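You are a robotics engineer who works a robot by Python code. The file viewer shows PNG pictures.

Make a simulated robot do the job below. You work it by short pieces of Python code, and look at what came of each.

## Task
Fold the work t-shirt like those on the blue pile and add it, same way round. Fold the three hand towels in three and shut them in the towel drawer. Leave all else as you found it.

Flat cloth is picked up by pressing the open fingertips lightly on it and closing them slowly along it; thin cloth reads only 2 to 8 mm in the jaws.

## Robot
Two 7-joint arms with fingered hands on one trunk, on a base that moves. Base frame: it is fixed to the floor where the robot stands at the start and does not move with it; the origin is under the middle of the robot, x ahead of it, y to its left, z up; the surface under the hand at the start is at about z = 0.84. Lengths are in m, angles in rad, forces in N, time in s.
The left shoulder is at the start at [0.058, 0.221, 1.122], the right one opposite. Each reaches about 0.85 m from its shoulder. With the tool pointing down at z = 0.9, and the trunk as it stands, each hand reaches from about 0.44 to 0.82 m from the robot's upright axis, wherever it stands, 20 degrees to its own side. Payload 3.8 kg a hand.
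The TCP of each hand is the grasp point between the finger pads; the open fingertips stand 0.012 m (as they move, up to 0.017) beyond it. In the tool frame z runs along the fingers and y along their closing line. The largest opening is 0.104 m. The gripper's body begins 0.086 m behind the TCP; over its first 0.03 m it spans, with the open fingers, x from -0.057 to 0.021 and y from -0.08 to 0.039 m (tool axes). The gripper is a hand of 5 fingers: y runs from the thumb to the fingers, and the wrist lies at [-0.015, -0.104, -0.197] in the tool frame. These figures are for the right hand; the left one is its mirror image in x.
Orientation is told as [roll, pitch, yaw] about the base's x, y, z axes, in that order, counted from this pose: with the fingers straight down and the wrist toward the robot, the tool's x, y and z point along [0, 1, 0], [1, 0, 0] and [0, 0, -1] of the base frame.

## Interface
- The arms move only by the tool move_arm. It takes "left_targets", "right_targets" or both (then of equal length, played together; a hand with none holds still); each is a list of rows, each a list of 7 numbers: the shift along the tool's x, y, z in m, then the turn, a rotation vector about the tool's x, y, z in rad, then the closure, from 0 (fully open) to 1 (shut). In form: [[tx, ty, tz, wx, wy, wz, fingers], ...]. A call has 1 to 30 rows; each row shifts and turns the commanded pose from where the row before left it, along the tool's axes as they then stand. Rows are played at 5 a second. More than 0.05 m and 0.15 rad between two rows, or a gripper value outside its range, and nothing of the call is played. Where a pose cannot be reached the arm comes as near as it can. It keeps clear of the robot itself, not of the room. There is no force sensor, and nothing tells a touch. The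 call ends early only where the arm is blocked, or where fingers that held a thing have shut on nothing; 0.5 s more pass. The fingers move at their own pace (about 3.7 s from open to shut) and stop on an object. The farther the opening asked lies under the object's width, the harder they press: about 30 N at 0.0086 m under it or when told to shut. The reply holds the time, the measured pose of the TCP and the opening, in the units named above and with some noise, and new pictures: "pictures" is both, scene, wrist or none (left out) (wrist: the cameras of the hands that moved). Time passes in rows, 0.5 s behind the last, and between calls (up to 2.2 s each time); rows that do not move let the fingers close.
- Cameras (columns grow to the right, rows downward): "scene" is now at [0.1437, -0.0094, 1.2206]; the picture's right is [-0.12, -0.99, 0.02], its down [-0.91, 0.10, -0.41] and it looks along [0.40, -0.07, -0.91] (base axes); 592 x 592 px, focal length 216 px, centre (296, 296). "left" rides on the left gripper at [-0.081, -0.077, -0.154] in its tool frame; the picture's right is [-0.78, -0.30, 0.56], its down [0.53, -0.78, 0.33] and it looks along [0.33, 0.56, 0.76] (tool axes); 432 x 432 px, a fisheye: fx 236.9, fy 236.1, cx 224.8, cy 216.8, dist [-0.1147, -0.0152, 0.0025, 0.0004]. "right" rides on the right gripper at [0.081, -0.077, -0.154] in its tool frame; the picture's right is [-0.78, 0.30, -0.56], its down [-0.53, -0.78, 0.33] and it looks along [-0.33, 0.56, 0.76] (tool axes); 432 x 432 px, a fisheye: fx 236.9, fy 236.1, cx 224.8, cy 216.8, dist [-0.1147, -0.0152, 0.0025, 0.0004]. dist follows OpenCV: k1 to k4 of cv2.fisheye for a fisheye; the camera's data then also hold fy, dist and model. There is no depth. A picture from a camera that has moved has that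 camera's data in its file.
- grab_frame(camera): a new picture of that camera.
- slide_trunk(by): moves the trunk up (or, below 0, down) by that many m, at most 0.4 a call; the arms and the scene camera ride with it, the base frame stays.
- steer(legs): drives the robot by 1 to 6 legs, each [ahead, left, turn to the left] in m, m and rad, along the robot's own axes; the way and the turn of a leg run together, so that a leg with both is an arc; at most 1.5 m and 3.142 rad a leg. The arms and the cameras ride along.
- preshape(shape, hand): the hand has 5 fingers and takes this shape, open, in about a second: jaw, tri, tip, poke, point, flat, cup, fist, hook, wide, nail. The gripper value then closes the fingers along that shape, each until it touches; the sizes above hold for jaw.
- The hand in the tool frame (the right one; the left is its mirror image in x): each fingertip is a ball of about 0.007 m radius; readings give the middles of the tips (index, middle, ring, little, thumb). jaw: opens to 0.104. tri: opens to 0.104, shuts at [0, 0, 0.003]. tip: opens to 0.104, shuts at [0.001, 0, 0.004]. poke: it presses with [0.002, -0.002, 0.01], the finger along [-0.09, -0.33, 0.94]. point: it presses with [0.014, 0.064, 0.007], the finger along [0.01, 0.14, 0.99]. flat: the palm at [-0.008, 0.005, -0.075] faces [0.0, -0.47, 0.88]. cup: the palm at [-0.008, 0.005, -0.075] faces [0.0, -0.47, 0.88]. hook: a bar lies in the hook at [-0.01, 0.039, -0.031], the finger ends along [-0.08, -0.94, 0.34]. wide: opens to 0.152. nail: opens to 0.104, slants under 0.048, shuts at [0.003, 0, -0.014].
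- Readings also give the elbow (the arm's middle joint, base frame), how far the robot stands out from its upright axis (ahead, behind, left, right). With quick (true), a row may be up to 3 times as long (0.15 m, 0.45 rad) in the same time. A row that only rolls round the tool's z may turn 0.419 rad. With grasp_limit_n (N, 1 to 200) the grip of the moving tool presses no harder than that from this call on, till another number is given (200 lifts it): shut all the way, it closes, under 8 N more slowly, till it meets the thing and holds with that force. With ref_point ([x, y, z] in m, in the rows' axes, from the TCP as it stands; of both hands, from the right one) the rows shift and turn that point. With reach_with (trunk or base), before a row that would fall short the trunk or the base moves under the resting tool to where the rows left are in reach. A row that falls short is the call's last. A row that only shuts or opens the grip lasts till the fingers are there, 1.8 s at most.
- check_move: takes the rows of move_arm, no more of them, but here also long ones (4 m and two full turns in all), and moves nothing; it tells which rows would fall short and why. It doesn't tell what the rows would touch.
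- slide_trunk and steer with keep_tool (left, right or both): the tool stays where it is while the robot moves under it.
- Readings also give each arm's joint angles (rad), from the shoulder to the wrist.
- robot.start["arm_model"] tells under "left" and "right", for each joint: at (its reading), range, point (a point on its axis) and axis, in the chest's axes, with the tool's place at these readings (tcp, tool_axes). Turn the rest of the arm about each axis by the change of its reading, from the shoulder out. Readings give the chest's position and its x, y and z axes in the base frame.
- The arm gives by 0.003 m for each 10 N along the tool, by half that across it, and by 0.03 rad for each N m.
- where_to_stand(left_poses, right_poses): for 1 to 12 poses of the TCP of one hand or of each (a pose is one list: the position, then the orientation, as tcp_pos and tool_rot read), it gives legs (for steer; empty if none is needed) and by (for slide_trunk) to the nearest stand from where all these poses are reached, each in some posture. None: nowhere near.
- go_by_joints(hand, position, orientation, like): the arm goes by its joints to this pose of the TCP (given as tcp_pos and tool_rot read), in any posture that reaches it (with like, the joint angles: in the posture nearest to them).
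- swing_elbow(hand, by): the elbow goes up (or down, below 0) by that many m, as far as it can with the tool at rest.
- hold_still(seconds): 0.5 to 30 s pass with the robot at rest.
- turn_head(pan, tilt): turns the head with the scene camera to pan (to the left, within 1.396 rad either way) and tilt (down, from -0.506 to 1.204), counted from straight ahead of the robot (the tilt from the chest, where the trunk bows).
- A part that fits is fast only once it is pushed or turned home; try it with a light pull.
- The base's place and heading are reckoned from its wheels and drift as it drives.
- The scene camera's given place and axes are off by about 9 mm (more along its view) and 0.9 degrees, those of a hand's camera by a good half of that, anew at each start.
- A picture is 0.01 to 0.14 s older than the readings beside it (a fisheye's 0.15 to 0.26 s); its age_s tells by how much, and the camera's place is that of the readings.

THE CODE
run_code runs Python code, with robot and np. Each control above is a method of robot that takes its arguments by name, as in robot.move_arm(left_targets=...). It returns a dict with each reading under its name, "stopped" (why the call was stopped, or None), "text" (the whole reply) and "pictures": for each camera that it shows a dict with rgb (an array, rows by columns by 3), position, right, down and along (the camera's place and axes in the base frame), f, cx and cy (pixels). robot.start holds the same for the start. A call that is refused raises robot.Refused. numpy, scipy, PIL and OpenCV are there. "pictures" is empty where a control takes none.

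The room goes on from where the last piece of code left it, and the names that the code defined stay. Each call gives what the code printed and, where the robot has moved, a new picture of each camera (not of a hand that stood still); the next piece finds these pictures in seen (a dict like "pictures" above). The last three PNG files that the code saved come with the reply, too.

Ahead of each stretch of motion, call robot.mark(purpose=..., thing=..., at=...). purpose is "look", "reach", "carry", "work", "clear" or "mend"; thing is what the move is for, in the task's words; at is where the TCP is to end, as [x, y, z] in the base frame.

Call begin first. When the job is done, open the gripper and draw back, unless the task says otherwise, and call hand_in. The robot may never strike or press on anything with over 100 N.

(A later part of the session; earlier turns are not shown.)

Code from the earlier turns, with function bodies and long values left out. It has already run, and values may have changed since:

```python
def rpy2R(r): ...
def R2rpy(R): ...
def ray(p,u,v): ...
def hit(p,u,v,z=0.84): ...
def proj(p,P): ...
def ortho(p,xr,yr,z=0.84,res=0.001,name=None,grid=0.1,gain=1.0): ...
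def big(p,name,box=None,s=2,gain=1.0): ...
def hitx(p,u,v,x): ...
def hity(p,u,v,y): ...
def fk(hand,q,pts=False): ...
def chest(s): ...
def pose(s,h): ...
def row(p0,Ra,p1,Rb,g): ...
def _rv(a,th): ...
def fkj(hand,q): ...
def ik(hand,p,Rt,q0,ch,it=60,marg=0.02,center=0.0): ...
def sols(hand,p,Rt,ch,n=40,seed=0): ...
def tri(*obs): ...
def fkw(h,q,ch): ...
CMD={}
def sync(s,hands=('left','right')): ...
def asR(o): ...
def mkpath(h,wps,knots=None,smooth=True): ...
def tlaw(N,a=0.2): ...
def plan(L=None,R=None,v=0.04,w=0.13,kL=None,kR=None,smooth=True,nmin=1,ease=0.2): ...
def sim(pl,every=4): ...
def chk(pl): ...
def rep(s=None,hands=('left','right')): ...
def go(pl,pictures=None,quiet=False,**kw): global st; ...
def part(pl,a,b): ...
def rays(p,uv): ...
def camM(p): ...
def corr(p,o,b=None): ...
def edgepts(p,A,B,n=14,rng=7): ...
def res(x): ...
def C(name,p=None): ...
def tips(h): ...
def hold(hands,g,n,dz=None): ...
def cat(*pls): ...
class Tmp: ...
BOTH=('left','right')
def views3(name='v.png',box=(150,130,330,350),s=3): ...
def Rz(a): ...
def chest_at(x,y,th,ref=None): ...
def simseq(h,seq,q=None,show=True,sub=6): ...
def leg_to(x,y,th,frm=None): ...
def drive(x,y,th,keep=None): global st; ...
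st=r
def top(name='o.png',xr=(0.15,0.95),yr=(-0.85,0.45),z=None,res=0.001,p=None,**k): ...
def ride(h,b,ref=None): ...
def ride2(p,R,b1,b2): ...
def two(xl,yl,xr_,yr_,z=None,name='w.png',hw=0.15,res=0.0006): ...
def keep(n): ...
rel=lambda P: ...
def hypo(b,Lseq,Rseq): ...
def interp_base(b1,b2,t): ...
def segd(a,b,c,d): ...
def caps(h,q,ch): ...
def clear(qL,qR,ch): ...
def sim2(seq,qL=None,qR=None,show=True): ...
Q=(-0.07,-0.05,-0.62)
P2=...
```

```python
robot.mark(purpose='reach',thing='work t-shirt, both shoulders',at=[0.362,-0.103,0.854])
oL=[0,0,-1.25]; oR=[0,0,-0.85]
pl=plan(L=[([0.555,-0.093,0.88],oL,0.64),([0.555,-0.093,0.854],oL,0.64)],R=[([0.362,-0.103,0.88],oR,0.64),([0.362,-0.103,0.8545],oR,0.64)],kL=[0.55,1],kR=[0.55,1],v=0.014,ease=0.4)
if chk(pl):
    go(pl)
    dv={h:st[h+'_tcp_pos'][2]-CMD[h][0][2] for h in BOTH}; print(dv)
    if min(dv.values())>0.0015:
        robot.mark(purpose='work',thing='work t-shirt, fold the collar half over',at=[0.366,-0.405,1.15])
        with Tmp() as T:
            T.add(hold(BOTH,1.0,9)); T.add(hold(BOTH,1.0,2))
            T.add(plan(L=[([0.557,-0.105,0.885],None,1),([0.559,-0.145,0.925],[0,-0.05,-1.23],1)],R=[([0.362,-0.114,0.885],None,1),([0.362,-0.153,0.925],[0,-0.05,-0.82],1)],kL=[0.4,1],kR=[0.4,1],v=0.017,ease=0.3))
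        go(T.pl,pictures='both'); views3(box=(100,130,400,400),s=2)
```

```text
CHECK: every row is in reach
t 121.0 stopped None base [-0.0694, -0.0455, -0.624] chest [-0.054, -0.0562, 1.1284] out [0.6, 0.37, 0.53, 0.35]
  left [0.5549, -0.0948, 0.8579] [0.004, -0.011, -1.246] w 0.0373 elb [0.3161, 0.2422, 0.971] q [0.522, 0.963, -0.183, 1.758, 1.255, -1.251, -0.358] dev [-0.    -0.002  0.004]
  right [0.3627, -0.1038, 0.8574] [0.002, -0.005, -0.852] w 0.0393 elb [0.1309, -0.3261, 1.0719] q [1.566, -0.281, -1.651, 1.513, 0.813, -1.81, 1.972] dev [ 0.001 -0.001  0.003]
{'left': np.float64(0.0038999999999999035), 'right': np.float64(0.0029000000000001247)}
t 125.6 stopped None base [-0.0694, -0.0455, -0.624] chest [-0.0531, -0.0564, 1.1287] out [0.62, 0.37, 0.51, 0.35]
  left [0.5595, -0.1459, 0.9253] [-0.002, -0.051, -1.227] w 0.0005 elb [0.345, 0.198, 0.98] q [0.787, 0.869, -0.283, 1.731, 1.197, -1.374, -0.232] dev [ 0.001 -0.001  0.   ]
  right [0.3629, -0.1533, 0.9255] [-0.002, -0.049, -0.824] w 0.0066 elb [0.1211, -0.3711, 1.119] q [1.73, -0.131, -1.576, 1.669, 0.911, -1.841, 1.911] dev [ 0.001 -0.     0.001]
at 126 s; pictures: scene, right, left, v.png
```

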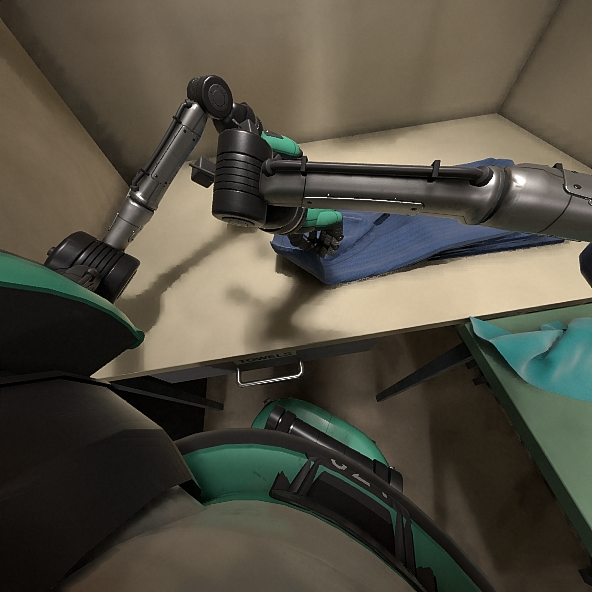

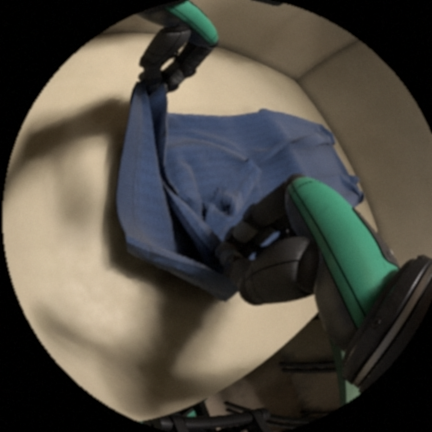

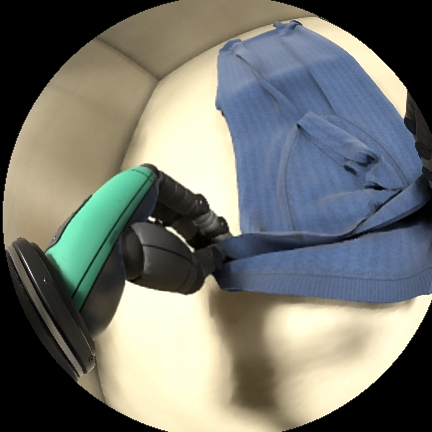

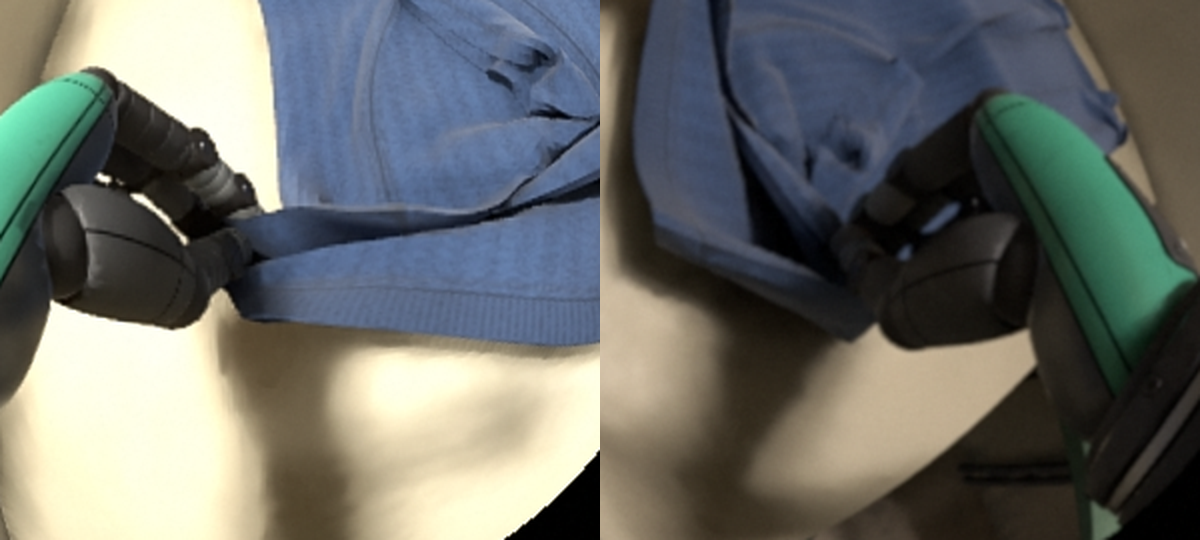

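```python
print(st['left_fingertips'],st['right_fingertips'])
big(st['pictures']['left'],'l.png',box=(170,170,330,320),s=6,gain=1.2)
big(st['pictures']['right'],'r.png',box=(100,50,300,320),s=4,gain=2.0)
big(st['pictures']['scene'],'s.png',box=(255,190,405,300),s=7,gain=2.0)
```

```text
[[-0.0083, 0.0095, 0.0042], [0.0133, 0.0094, 0.0048], [0.0281, 0.0043, 0.0], [0.0433, 0.0054, -0.0124], [0.0017, 0.0034, -0.0007]] [[0.0015, 0.0097, 0.0037], [-0.0121, 0.0109, 0.0033], [-0.0283, 0.0057, -0.0004], [-0.0428, 0.0078, -0.012], [-0.0006, 0.0043, -0.0031]]
at 126 s; pictures: l.png, r.png, s.png
```

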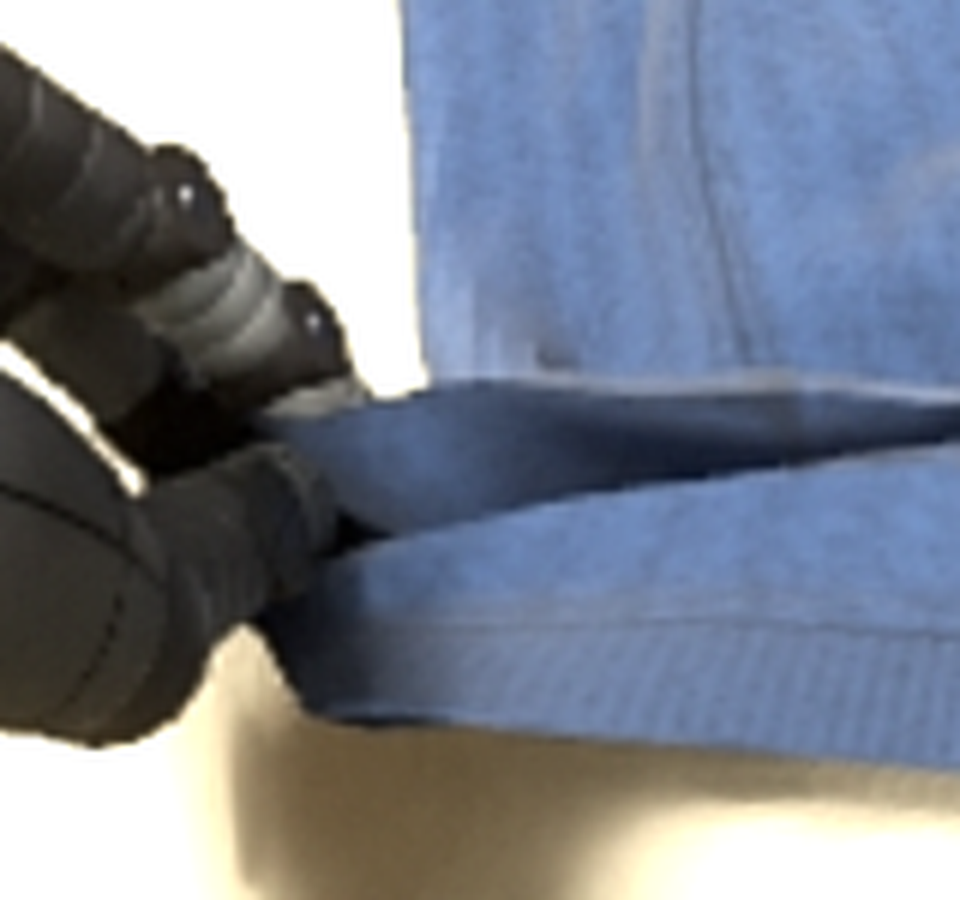

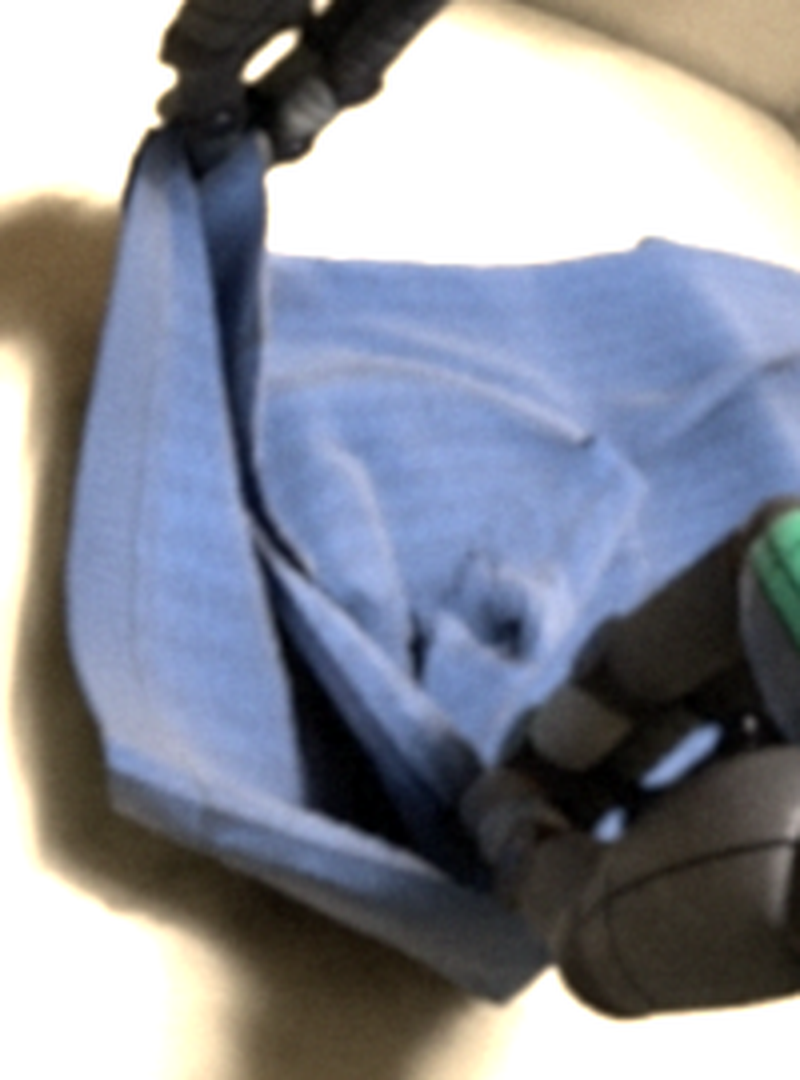

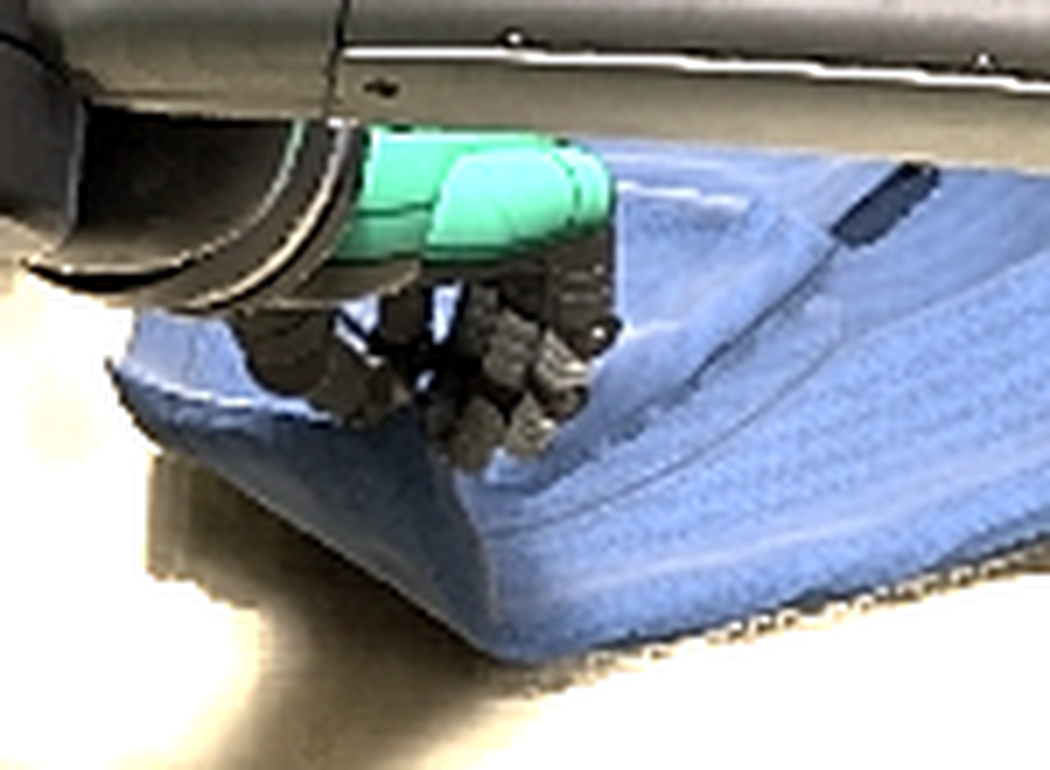

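```python
pl=plan(L=[([0.564,-0.255,1.02],[0,-0.15,-1.2],1),([0.57,-0.40,1.145],[0,-0.3,-1.15],1)],R=[([0.364,-0.262,1.02],[0,-0.15,-0.78],1),([0.367,-0.406,1.145],[0,-0.3,-0.75],1)],kL=[0.43,1],kR=[0.43,1],v=0.03,ease=0.3)
sim(pl,5)
if chk(pl): go(pl,pictures='both'); big(st['pictures']['scene'],'s.png',box=(250,20,592,340),s=3.4,gain=1.5)
```

```text
left 14 rows
  4 [ 0.563 -0.229  0.998] q [ 1.09  0.68 -0.42  1.61  1.08 -1.44 -0.13] elb [0.374 0.123 1.   ] wr [ 0.531 -0.104  1.18 ] 
  9 [ 0.568 -0.338  1.092] q [ 1.42  0.4  -0.53  1.3   0.95 -1.4  -0.06] elb [0.385 0.025 1.06 ] wr [ 0.524 -0.197  1.26 ] 
  13 [ 0.57  -0.4    1.145] q [ 1.61  0.23 -0.57  1.03  0.88 -1.31 -0.06] elb [ 0.372 -0.026  1.11 ] wr [ 0.519 -0.25   1.303] 
right 14 rows
  4 [ 0.364 -0.236  0.998] q [ 1.84  0.11 -1.49  1.82  0.94 -1.83  1.75] elb [ 0.085 -0.432  1.155] wr [ 0.262 -0.156  1.18 ] 
  9 [ 0.366 -0.345  1.092] q [ 1.97  0.38 -1.39  1.85  0.95 -1.75  1.47] elb [ 0.024 -0.485  1.19 ] wr [ 0.249 -0.254  1.26 ] 
  13 [ 0.367 -0.406  1.145] q [ 2.02  0.5  -1.35  1.79  0.95 -1.68  1.3 ] elb [-0.007 -0.502  1.204] wr [ 0.241 -0.309  1.303] 
CHECK: every row is in reach
t 129.6 stopped None base [-0.0694, -0.0455, -0.624] chest [-0.0531, -0.0567, 1.1295] out [0.77, 0.37, 0.35, 0.4]
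  left [0.57, -0.4012, 1.1444] [0.002, -0.297, -1.153] w 0.0005 elb [0.3709, -0.0282, 1.1109] q [1.611, 0.225, -0.567, 1.021, 0.878, -1.318, -0.072] dev [-0.    -0.001 -0.001]
  right [0.3667, -0.4053, 1.1445] [0.0, -0.298, -0.752] w 0.0065 elb [-0.0121, -0.5, 1.216] q [2.072, 0.503, -1.41, 1.796, 0.991, -1.646, 1.332] dev [-0.     0.001 -0.001]
at 130 s; pictures: scene, right, left, s.png
```

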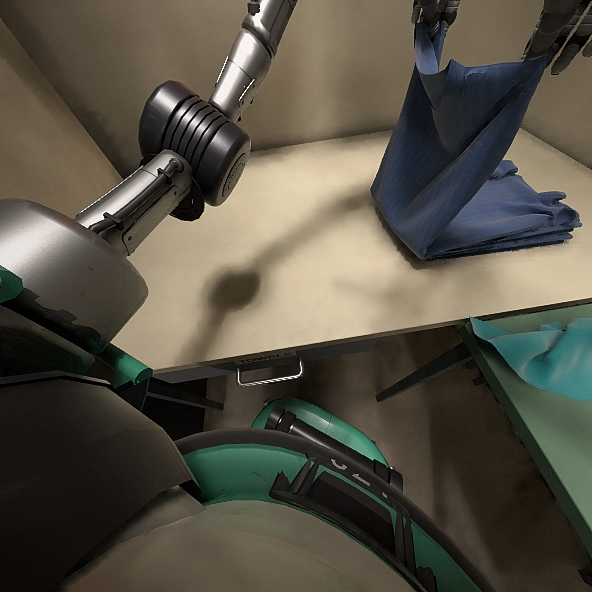

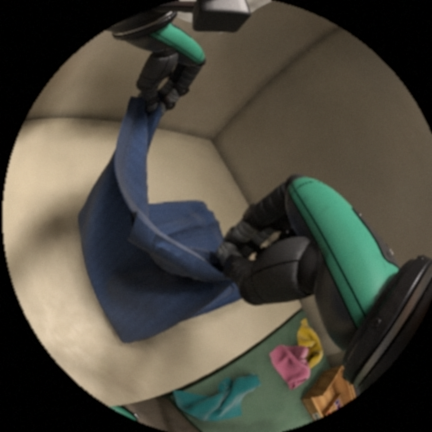

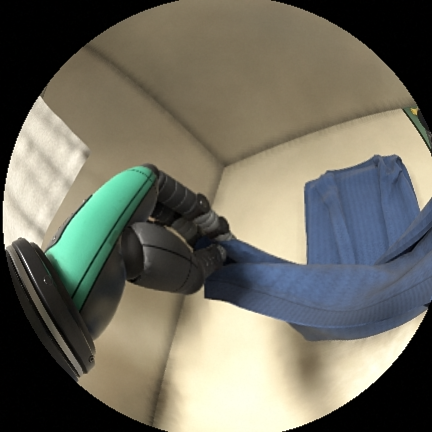

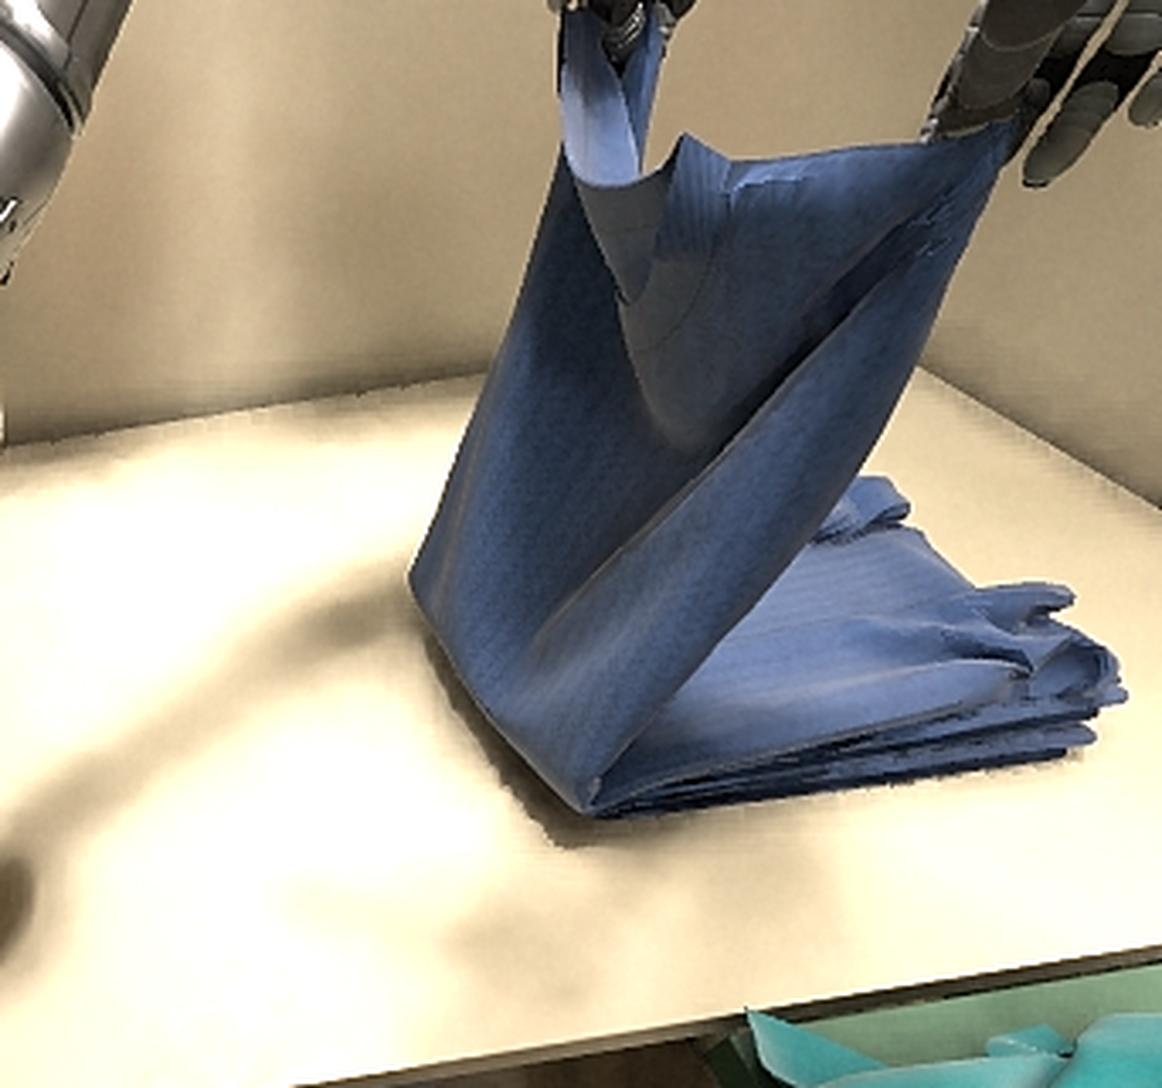

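```python
P2=(-0.005,-0.125,-1.07)
if drive(*P2,keep='both'):
    pl=plan(L=[([0.585,-0.48,1.13],[0,-0.2,-1.2],1),([0.587,-0.58,1.06],[0,-0.1,-1.25],1)],R=[([0.352,-0.487,1.13],[0,-0.2,-0.75],1),([0.349,-0.587,1.06],[0,-0.1,-0.8],1)],kL=[0.42,1],kR=[0.42,1],v=0.028,ease=0.3)
    sim(pl,3)
    if chk(pl): go(pl,pictures='both'); big(st['pictures']['scene'],'s.png',box=(200,20,450,300),s=4,gain=1.5)
```

```text
t 134.5 stopped None base [-0.006, -0.126, -1.081] chest [0.005, -0.142, 1.1276] out [0.56, 0.37, 0.55, 0.35]
  left [0.567, -0.4068, 1.1453] [-0.002, -0.304, -1.164] w 0.0005 elb [0.4992, -0.0621, 1.0362] q [0.942, 1.037, 0.061, 1.962, 1.1, -1.627, 0.26] dev [-0.003 -0.007  0.   ]
  right [0.3639, -0.4085, 1.145] [-0.002, -0.299, -0.761] w 0.0064 elb [-0.0202, -0.5028, 1.24] q [2.136, 0.0, -1.335, 1.719, 1.061, -1.593, 1.393] dev [-0.003 -0.003  0.   ]
left 10 rows
  2 [ 0.581 -0.452  1.138] q [ 1.17  0.95 -0.19  1.77  1.04 -1.63  0.2 ] elb [ 0.501 -0.105  1.051] wr [ 0.54  -0.31   1.306] 
  5 [ 0.586 -0.515  1.114] q [ 1.32  0.79 -0.37  1.53  0.94 -1.6   0.13] elb [ 0.492 -0.158  1.059] wr [ 0.554 -0.383  1.292] 
  8 [ 0.587 -0.571  1.068] q [ 1.37  0.66 -0.47  1.32  0.87 -1.51  0.07] elb [ 0.477 -0.197  1.058] wr [ 0.561 -0.448  1.253] 
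  9 [ 0.587 -0.58   1.06 ] q [ 1.37  0.64 -0.48  1.29  0.86 -1.49  0.06] elb [ 0.474 -0.203  1.058] wr [ 0.562 -0.458  1.246] 
right 10 rows
  2 [ 0.355 -0.458  1.138] q [ 2.08  0.1  -1.34  1.69  1.1  -1.53  1.26] elb [-0.043 -0.523  1.226] wr [ 0.237 -0.368  1.306] 
  5 [ 0.35  -0.522  1.114] q [ 2.01  0.18 -1.36  1.6   1.12 -1.45  1.11] elb [-0.06  -0.539  1.206] wr [ 0.242 -0.441  1.292] 
  8 [ 0.349 -0.579  1.068] q [ 1.93  0.22 -1.42  1.5   1.11 -1.38  1.03] elb [-0.067 -0.549  1.181] wr [ 0.251 -0.5    1.253] 
  9 [ 0.349 -0.587  1.06 ] q [ 1.92  0.22 -1.43  1.49  1.1  -1.36  1.02] elb [-0.067 -0.55   1.177] wr [ 0.252 -0.509  1.246] 
CHECK: every row is in reach
t 137.7 stopped None base [-0.006, -0.126, -1.081] chest [0.0045, -0.1415, 1.1295] out [0.73, 0.37, 0.46, 0.35]
  left [0.5869, -0.5798, 1.0594] [0.002, -0.103, -1.248] w 0.0004 elb [0.4719, -0.2022, 1.0569] q [1.358, 0.635, -0.469, 1.295, 0.852, -1.491, 0.058] dev [-0.     0.    -0.001]
  right [0.348, -0.5877, 1.0598] [0.0, -0.098, -0.801] w 0.0064 elb [-0.068, -0.5498, 1.1739] q [1.901, 0.222, -1.408, 1.491, 1.086, -1.374, 1.016] dev [-0.001 -0.001 -0.   ]
at 138 s; pictures: scene, right, left, s.png
```

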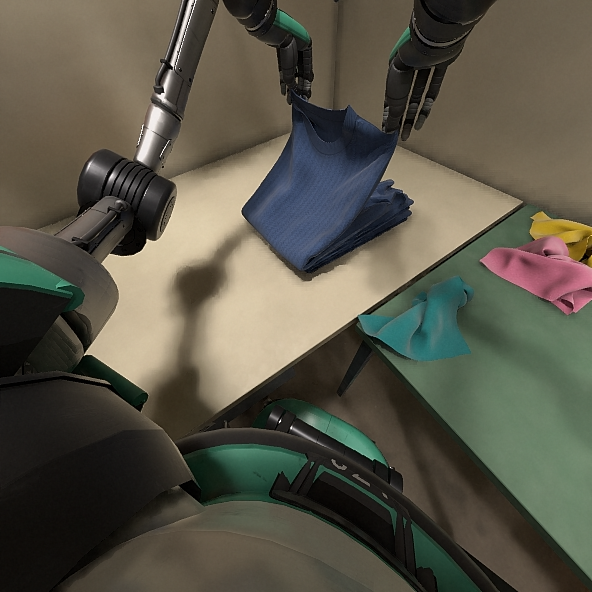

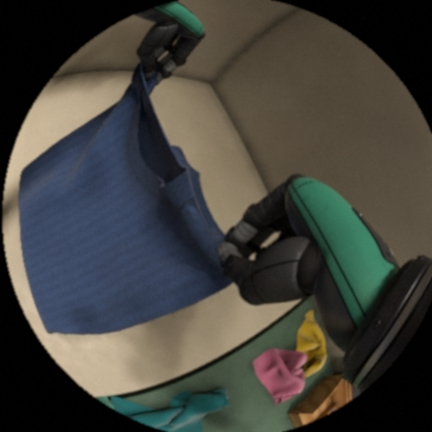

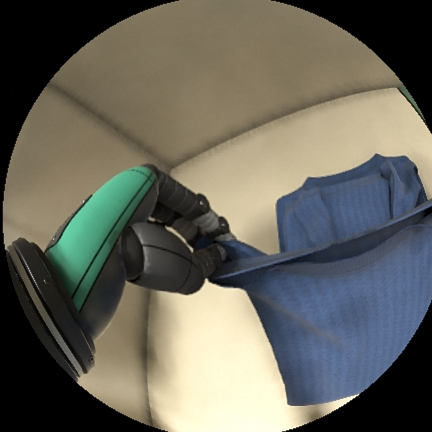

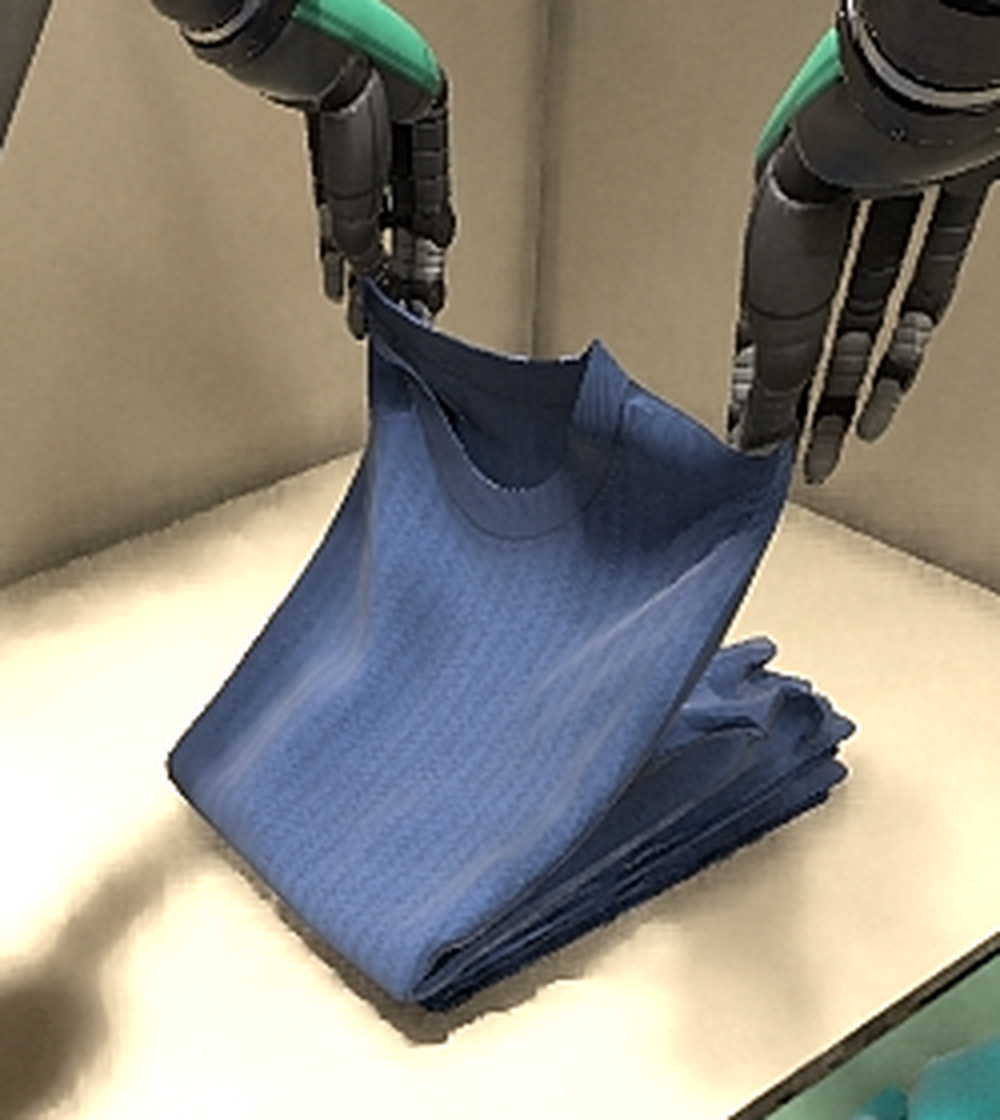

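```python
c=C('scene',st['pictures']['scene']); print(hit(c,303,270,0.885),hit(c,242,212,0.89))
pl=plan(L=[([0.584,-0.645,1.0],[0,0.0,-1.28],1),([0.582,-0.675,0.945],[0,0.06,-1.3],1)],R=[([0.349,-0.65,1.0],[0,0.05,-0.85],1),([0.349,-0.68,0.945],[0,0.15,-0.9],1)],kL=[0.58,1],kR=[0.58,1],v=0.02,ease=0.3)
sim(pl,3)
if chk(pl): go(pl,pictures='both'); big(st['pictures']['scene'],'s.png',box=(220,90,450,300),s=5,gain=1.5); top(xr=(0.25,0.75),yr=(-0.85,-0.3),res=0.0006,z=0.905,grid=0.05)
```

```text
[ 0.329 -0.392  0.885] [ 0.574 -0.382  0.89 ]
left 10 rows
  2 [ 0.586 -0.613  1.035] q [ 1.43  0.53 -0.53  1.1   0.82 -1.44 -0.  ] elb [ 0.458 -0.232  1.067] wr [ 0.565 -0.499  1.227] 
  5 [ 0.584 -0.648  0.995] q [ 1.5   0.4  -0.58  0.81  0.79 -1.35 -0.09] elb [ 0.434 -0.266  1.082] wr [ 0.569 -0.545  1.193] 
  8 [ 0.582 -0.672  0.952] q [ 1.6   0.25 -0.61  0.44  0.78 -1.21 -0.22] elb [ 0.404 -0.298  1.107] wr [ 0.571 -0.578  1.155] 
  9 [ 0.582 -0.675  0.945] q [ 1.64  0.22 -0.61  0.33  0.79 -1.17 -0.26] elb [ 0.396 -0.305  1.117] wr [ 0.572 -0.582  1.148] 
right 10 rows
  2 [ 0.349 -0.618  1.035] q [ 1.86  0.2  -1.42  1.35  1.12 -1.34  0.92] elb [-0.06  -0.549  1.164] wr [ 0.263 -0.548  1.229] 
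  5 [ 0.349 -0.653  0.995] q [ 1.81  0.14 -1.44  1.15  1.16 -1.31  0.82] elb [-0.045 -0.544  1.148] wr [ 0.277 -0.593  1.199] 
  8 [ 0.349 -0.677  0.952] q [ 1.76  0.07 -1.46  0.95  1.19 -1.28  0.73] elb [-0.025 -0.535  1.131] wr [ 0.29  -0.627  1.162] 
  9 [ 0.349 -0.68   0.945] q [ 1.75  0.06 -1.46  0.92  1.19 -1.28  0.72] elb [-0.022 -0.533  1.128] wr [ 0.291 -0.631  1.156] 
CHECK: every row is in reach
t 140.5 stopped None base [-0.006, -0.126, -1.081] chest [0.0047, -0.142, 1.1282] out [0.82, 0.37, 0.34, 0.35]
  left [0.5824, -0.6752, 0.9443] [0.0, 0.054, -1.299] w 0.0004 elb [0.3989, -0.3031, 1.1111] q [1.618, 0.23, -0.599, 0.377, 0.771, -1.18, -0.244] dev [ 0.    -0.    -0.001]
  right [0.3484, -0.6803, 0.9443] [-0.003, 0.148, -0.897] w 0.0062 elb [-0.0229, -0.534, 1.1272] q [1.745, 0.059, -1.459, 0.929, 1.183, -1.283, 0.717] dev [-0.001 -0.    -0.001]
at 140 s; pictures: scene, right, left, s.png, o.png
```

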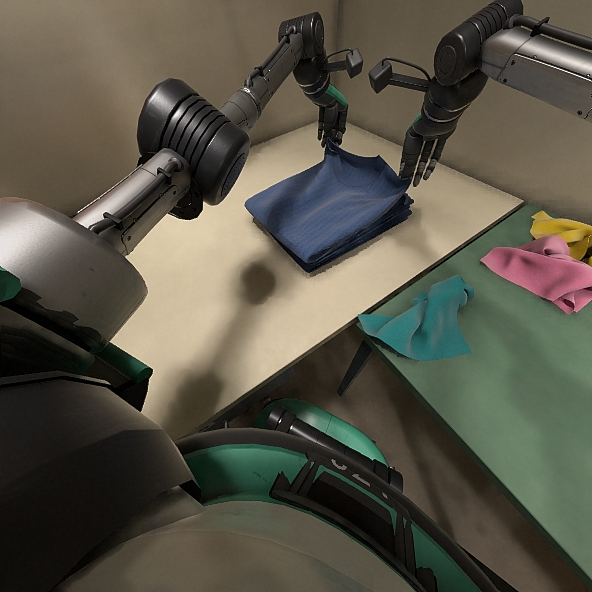

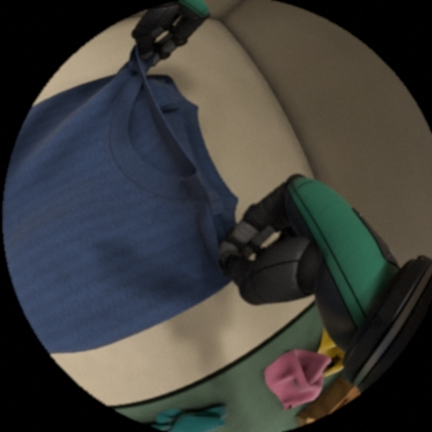

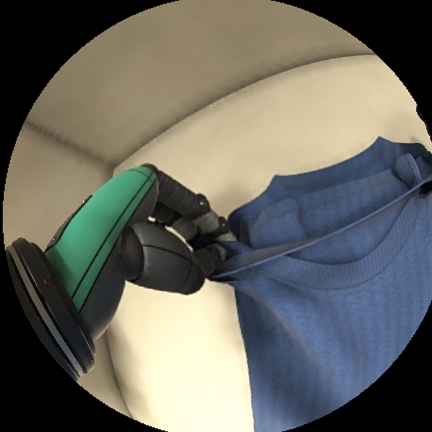

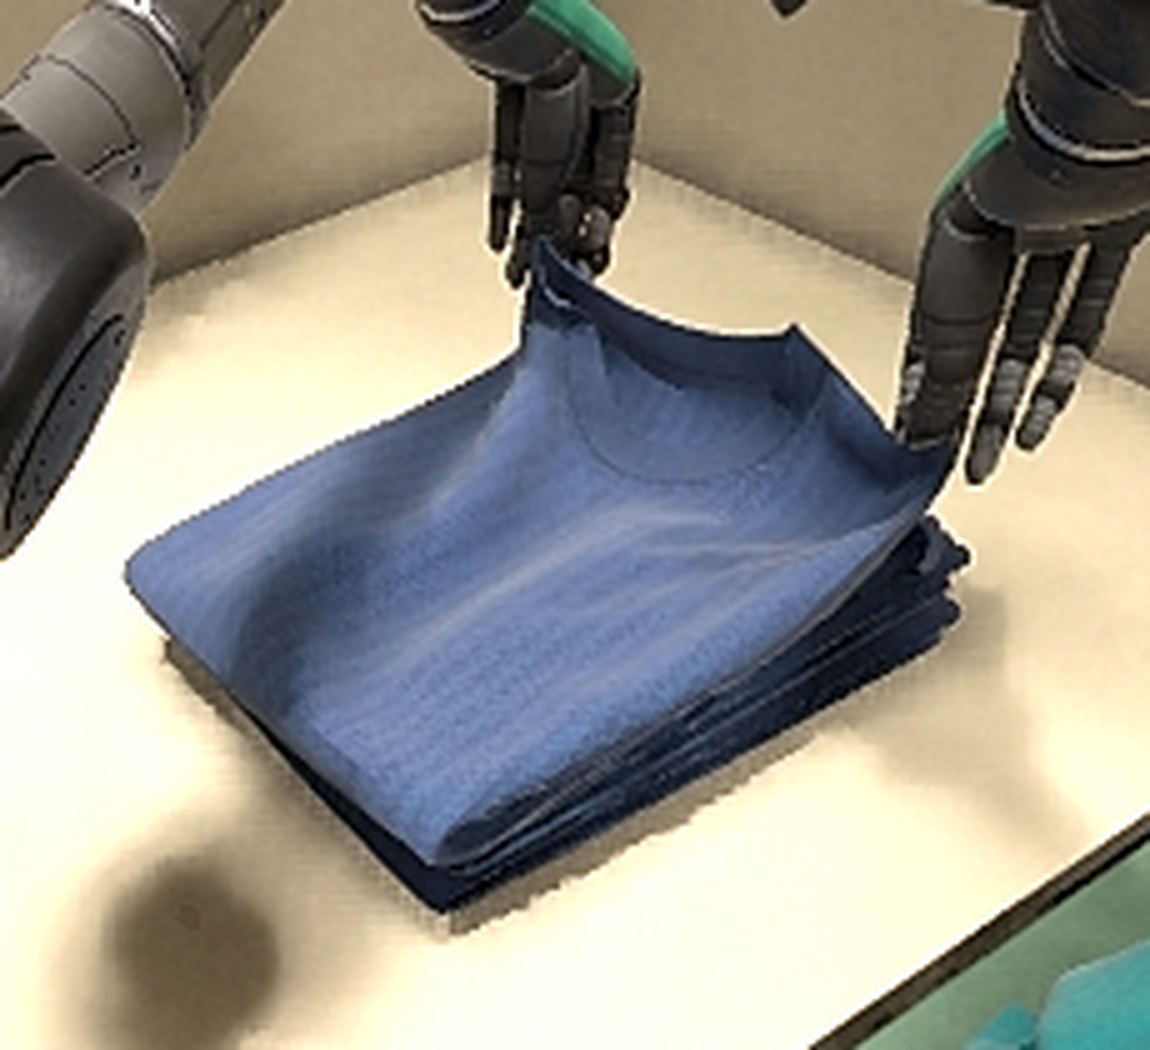

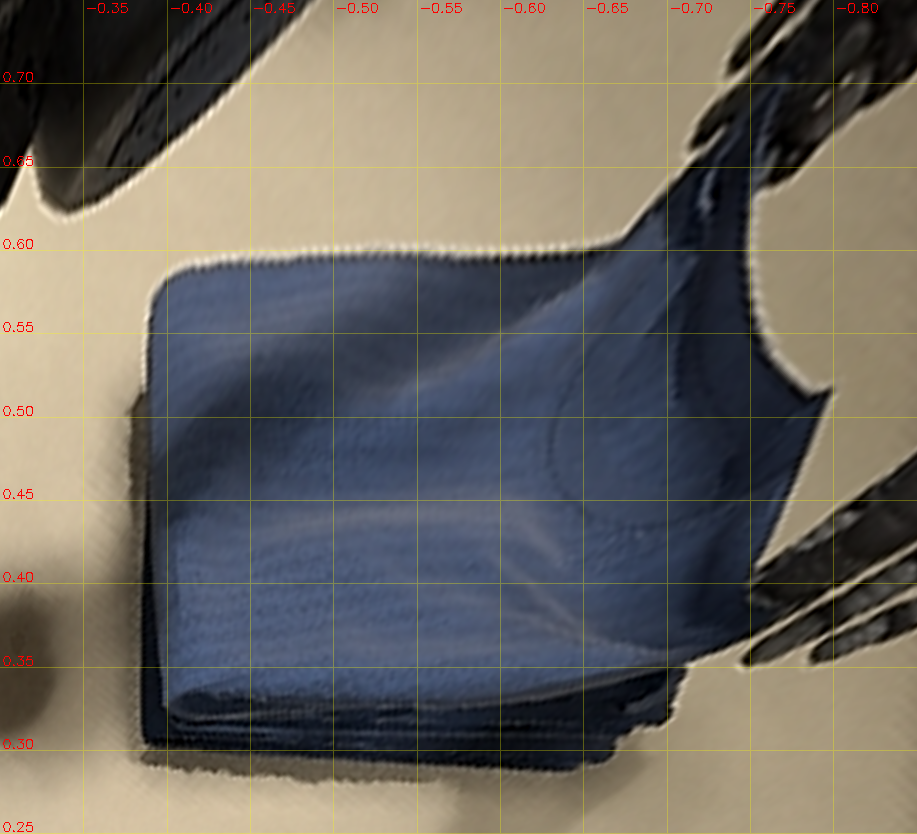

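```python
robot.mark(purpose='clear',thing='work t-shirt on the blue pile',at=[0.372,-0.725,0.99])
with Tmp() as T:
    T.add(plan(L=[([0.574,-0.693,0.936],[0,-0.05,-1.3],1)],R=[([0.35,-0.698,0.936],[0,0.15,-0.95],1)],v=0.008))
    T.add(plan(L=[([0.578,-0.71,0.936],[0,-0.14,-1.3],0.68)],R=[([0.358,-0.714,0.936],[0,0.12,-0.95],0.68)],v=0.008,nmin=7,ease=0.01))
    T.add(plan(L=[([0.58,-0.725,0.955],[0,-0.25,-1.28],0.66),([0.58,-0.725,1.0],[0,-0.32,-1.22],0.62)],R=[([0.362,-0.73,0.955],[0,0.03,-0.93],0.66),([0.36,-0.73,1.0],[0,-0.1,-0.85],0.62)],kL=[0.4,1],kR=[0.4,1],v=0.016,w=0.06))
sim(T.pl,4)
if chk(T.pl): go(T.pl,pictures='both'); big(st['pictures']['scene'],'s.png',box=(220,90,450,300),s=5,gain=1.5); top(xr=(0.25,0.75),yr=(-0.85,-0.3),res=0.0006,z=0.905,grid=0.05)
```

```text
left 16 rows
  3 [ 0.575 -0.695  0.936] q [ 1.49  0.28 -0.59  0.59  0.77 -1.1  -0.16] elb [ 0.409 -0.29   1.074] wr [ 0.558 -0.579  1.126] 
  7 [ 0.577 -0.705  0.936] q [ 1.48  0.28 -0.58  0.59  0.77 -1.04 -0.17] elb [ 0.408 -0.29   1.071] wr [ 0.558 -0.58   1.12 ] 
  11 [ 0.58  -0.724  0.95 ] q [ 1.45  0.28 -0.57  0.64  0.75 -0.94 -0.14] elb [ 0.409 -0.288  1.063] wr [ 0.553 -0.579  1.118] 
  15 [ 0.58  -0.725  1.   ] q [ 1.43  0.33 -0.57  0.83  0.67 -0.97  0.03] elb [ 0.419 -0.277  1.059] wr [ 0.539 -0.568  1.154] 
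right 16 rows
  3 [ 0.351 -0.7    0.936] q [ 1.74  0.01 -1.46  0.8   1.18 -1.25  0.7 ] elb [-0.01  -0.526  1.124] wr [ 0.295 -0.648  1.146] 
  7 [ 0.356 -0.709  0.936] q [ 1.74 -0.02 -1.46  0.73  1.18 -1.23  0.67] elb [-0.003 -0.521  1.124] wr [ 0.298 -0.654  1.145] 
  11 [ 0.362 -0.729  0.95 ] q [ 1.75 -0.02 -1.46  0.71  1.15 -1.16  0.64] elb [-0.004 -0.522  1.128] wr [ 0.294 -0.662  1.152] 
  15 [ 0.36 -0.73  1.  ] q [ 1.8   0.14 -1.46  0.98  1.09 -1.11  0.7 ] elb [-0.043 -0.544  1.142] wr [ 0.267 -0.647  1.186] 
CHECK: every row is in reach
t 144.2 stopped None base [-0.0061, -0.126, -1.081] chest [0.0046, -0.1421, 1.1281] out [0.86, 0.37, 0.37, 0.35]
  left [0.58, -0.7251, 0.9994] [0.0, -0.317, -1.224] w 0.0393 elb [0.4179, -0.2772, 1.0591] q [1.428, 0.328, -0.555, 0.824, 0.665, -0.972, 0.014] dev [ 0.    -0.    -0.001]
  right [0.359, -0.7308, 1.0] [0.0, -0.099, -0.854] w 0.0393 elb [-0.044, -0.5441, 1.144] q [1.806, 0.14, -1.466, 0.984, 1.103, -1.103, 0.707] dev [-0.001 -0.001  0.   ]
at 144 s; pictures: scene, right, left, s.png, o.png
```

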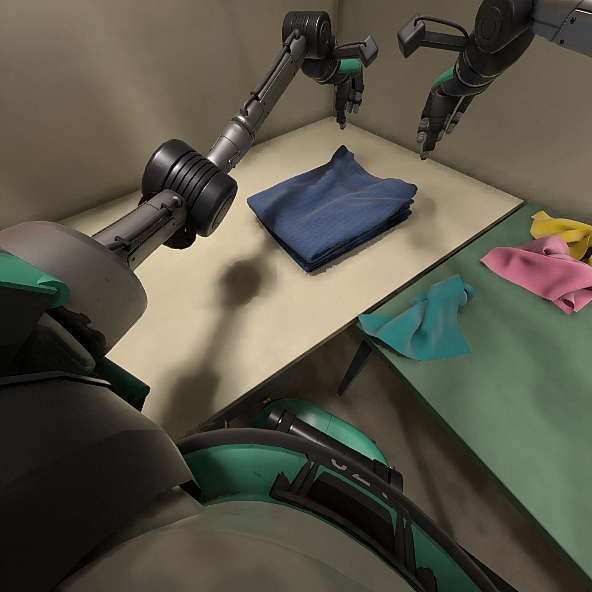

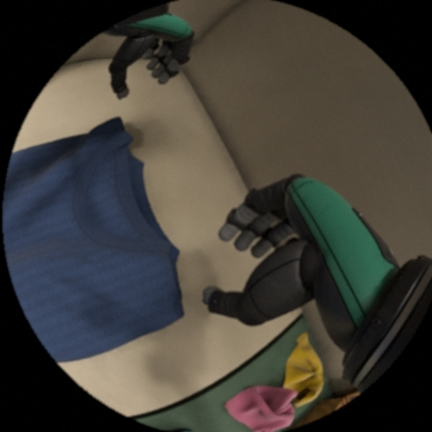

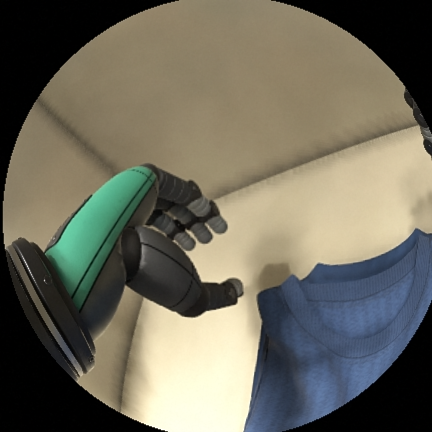

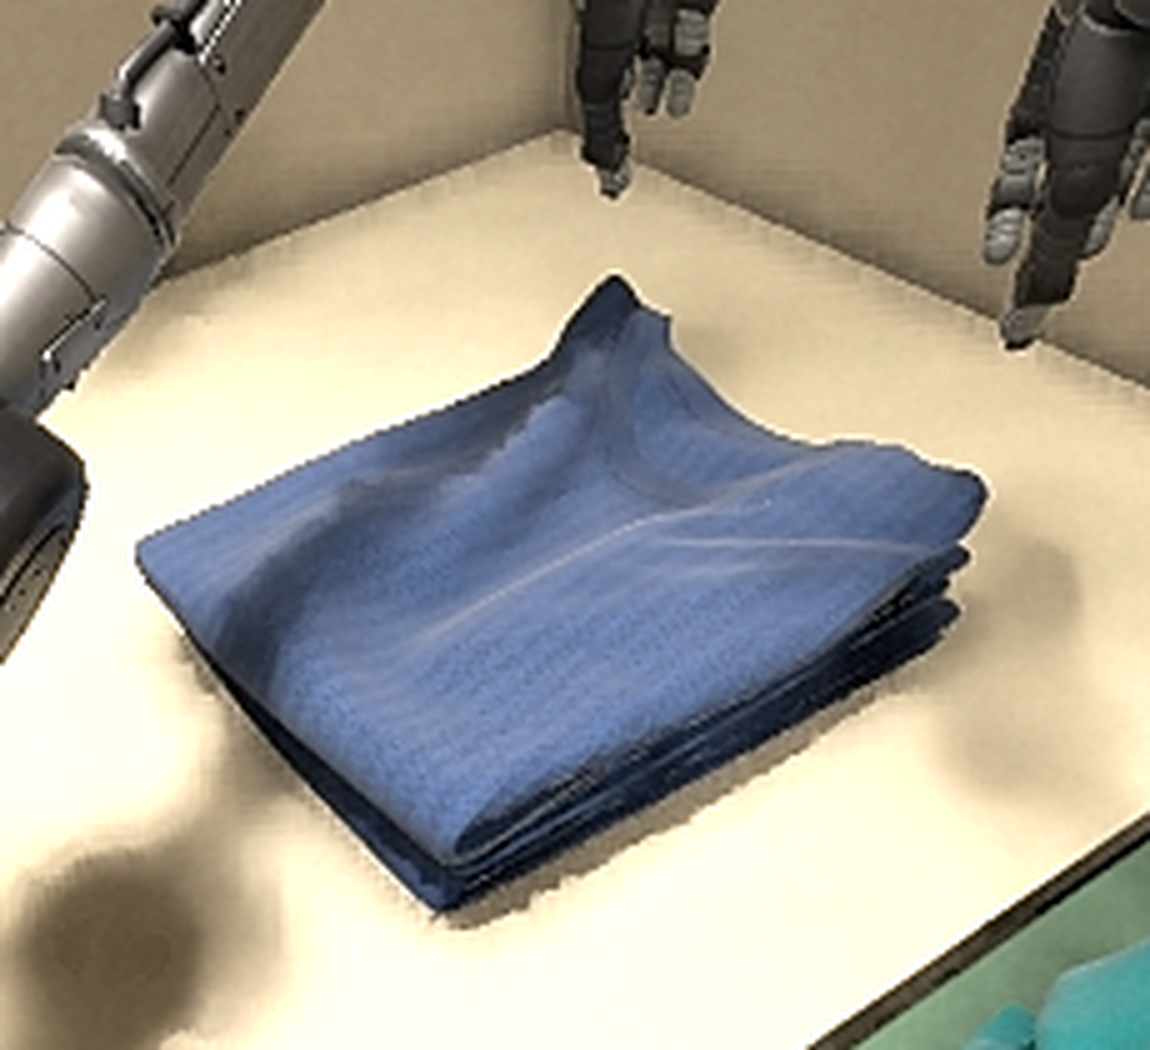

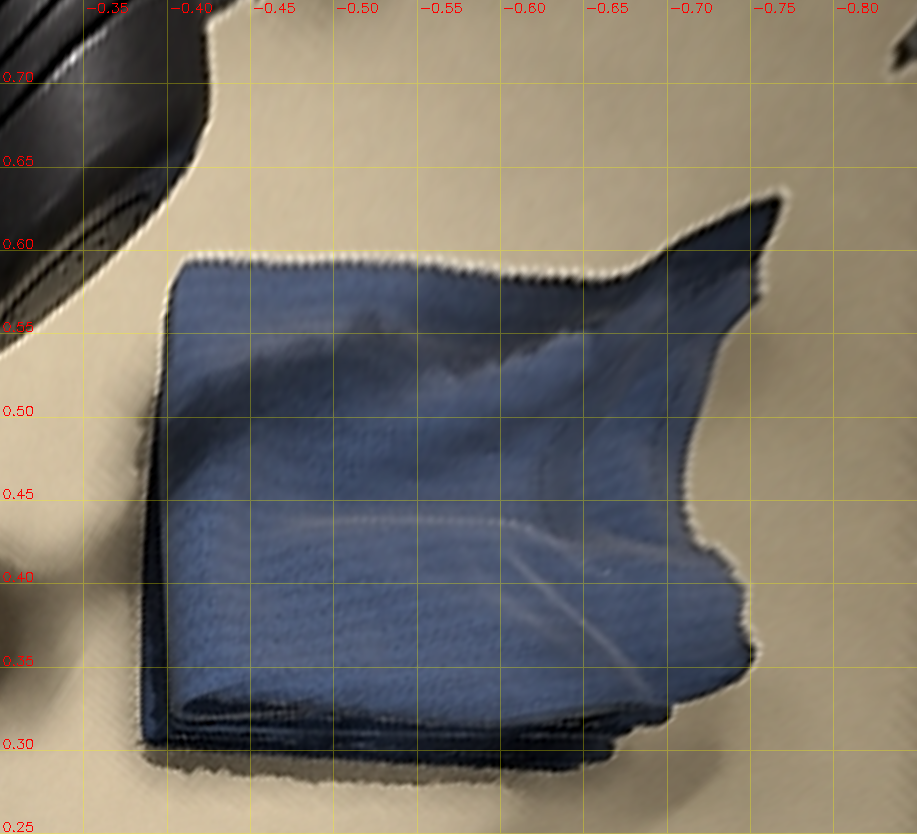

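```python
keep('shirt')
cs,cl,cr=[C(n,st['pictures'][n]) for n in ('scene','left','right')]
print('far corner',tri((cs,343,145.5),(cl,259,295),(cr,120,117)))
print('near corner',tri((cs,417,187),(cr,183,315)))
print('near neck tip',tri((cl,418,229),(cr,178,250)))
print('far neck tip',tri((cl,292,276),(cr,131,139)))
big(st['pictures']['left'],'l.png',box=(230,200,432,432),s=4.5,gain=1.2)
big(st['pictures']['right'],'r.png',box=(0,100,220,370),s=4,gain=1.9)
```

```text
far corner (array([ 0.58 , -0.717,  0.934]), np.float64(0.0025))
near corner (array([ 0.326, -0.707,  0.931]), np.float64(0.0005))
near neck tip (array([ 0.396, -0.76 ,  0.887]), np.float64(0.0001))
far neck tip (array([ 0.556, -0.739,  0.912]), np.float64(0.0006))
at 144 s; pictures: l.png, r.png
```

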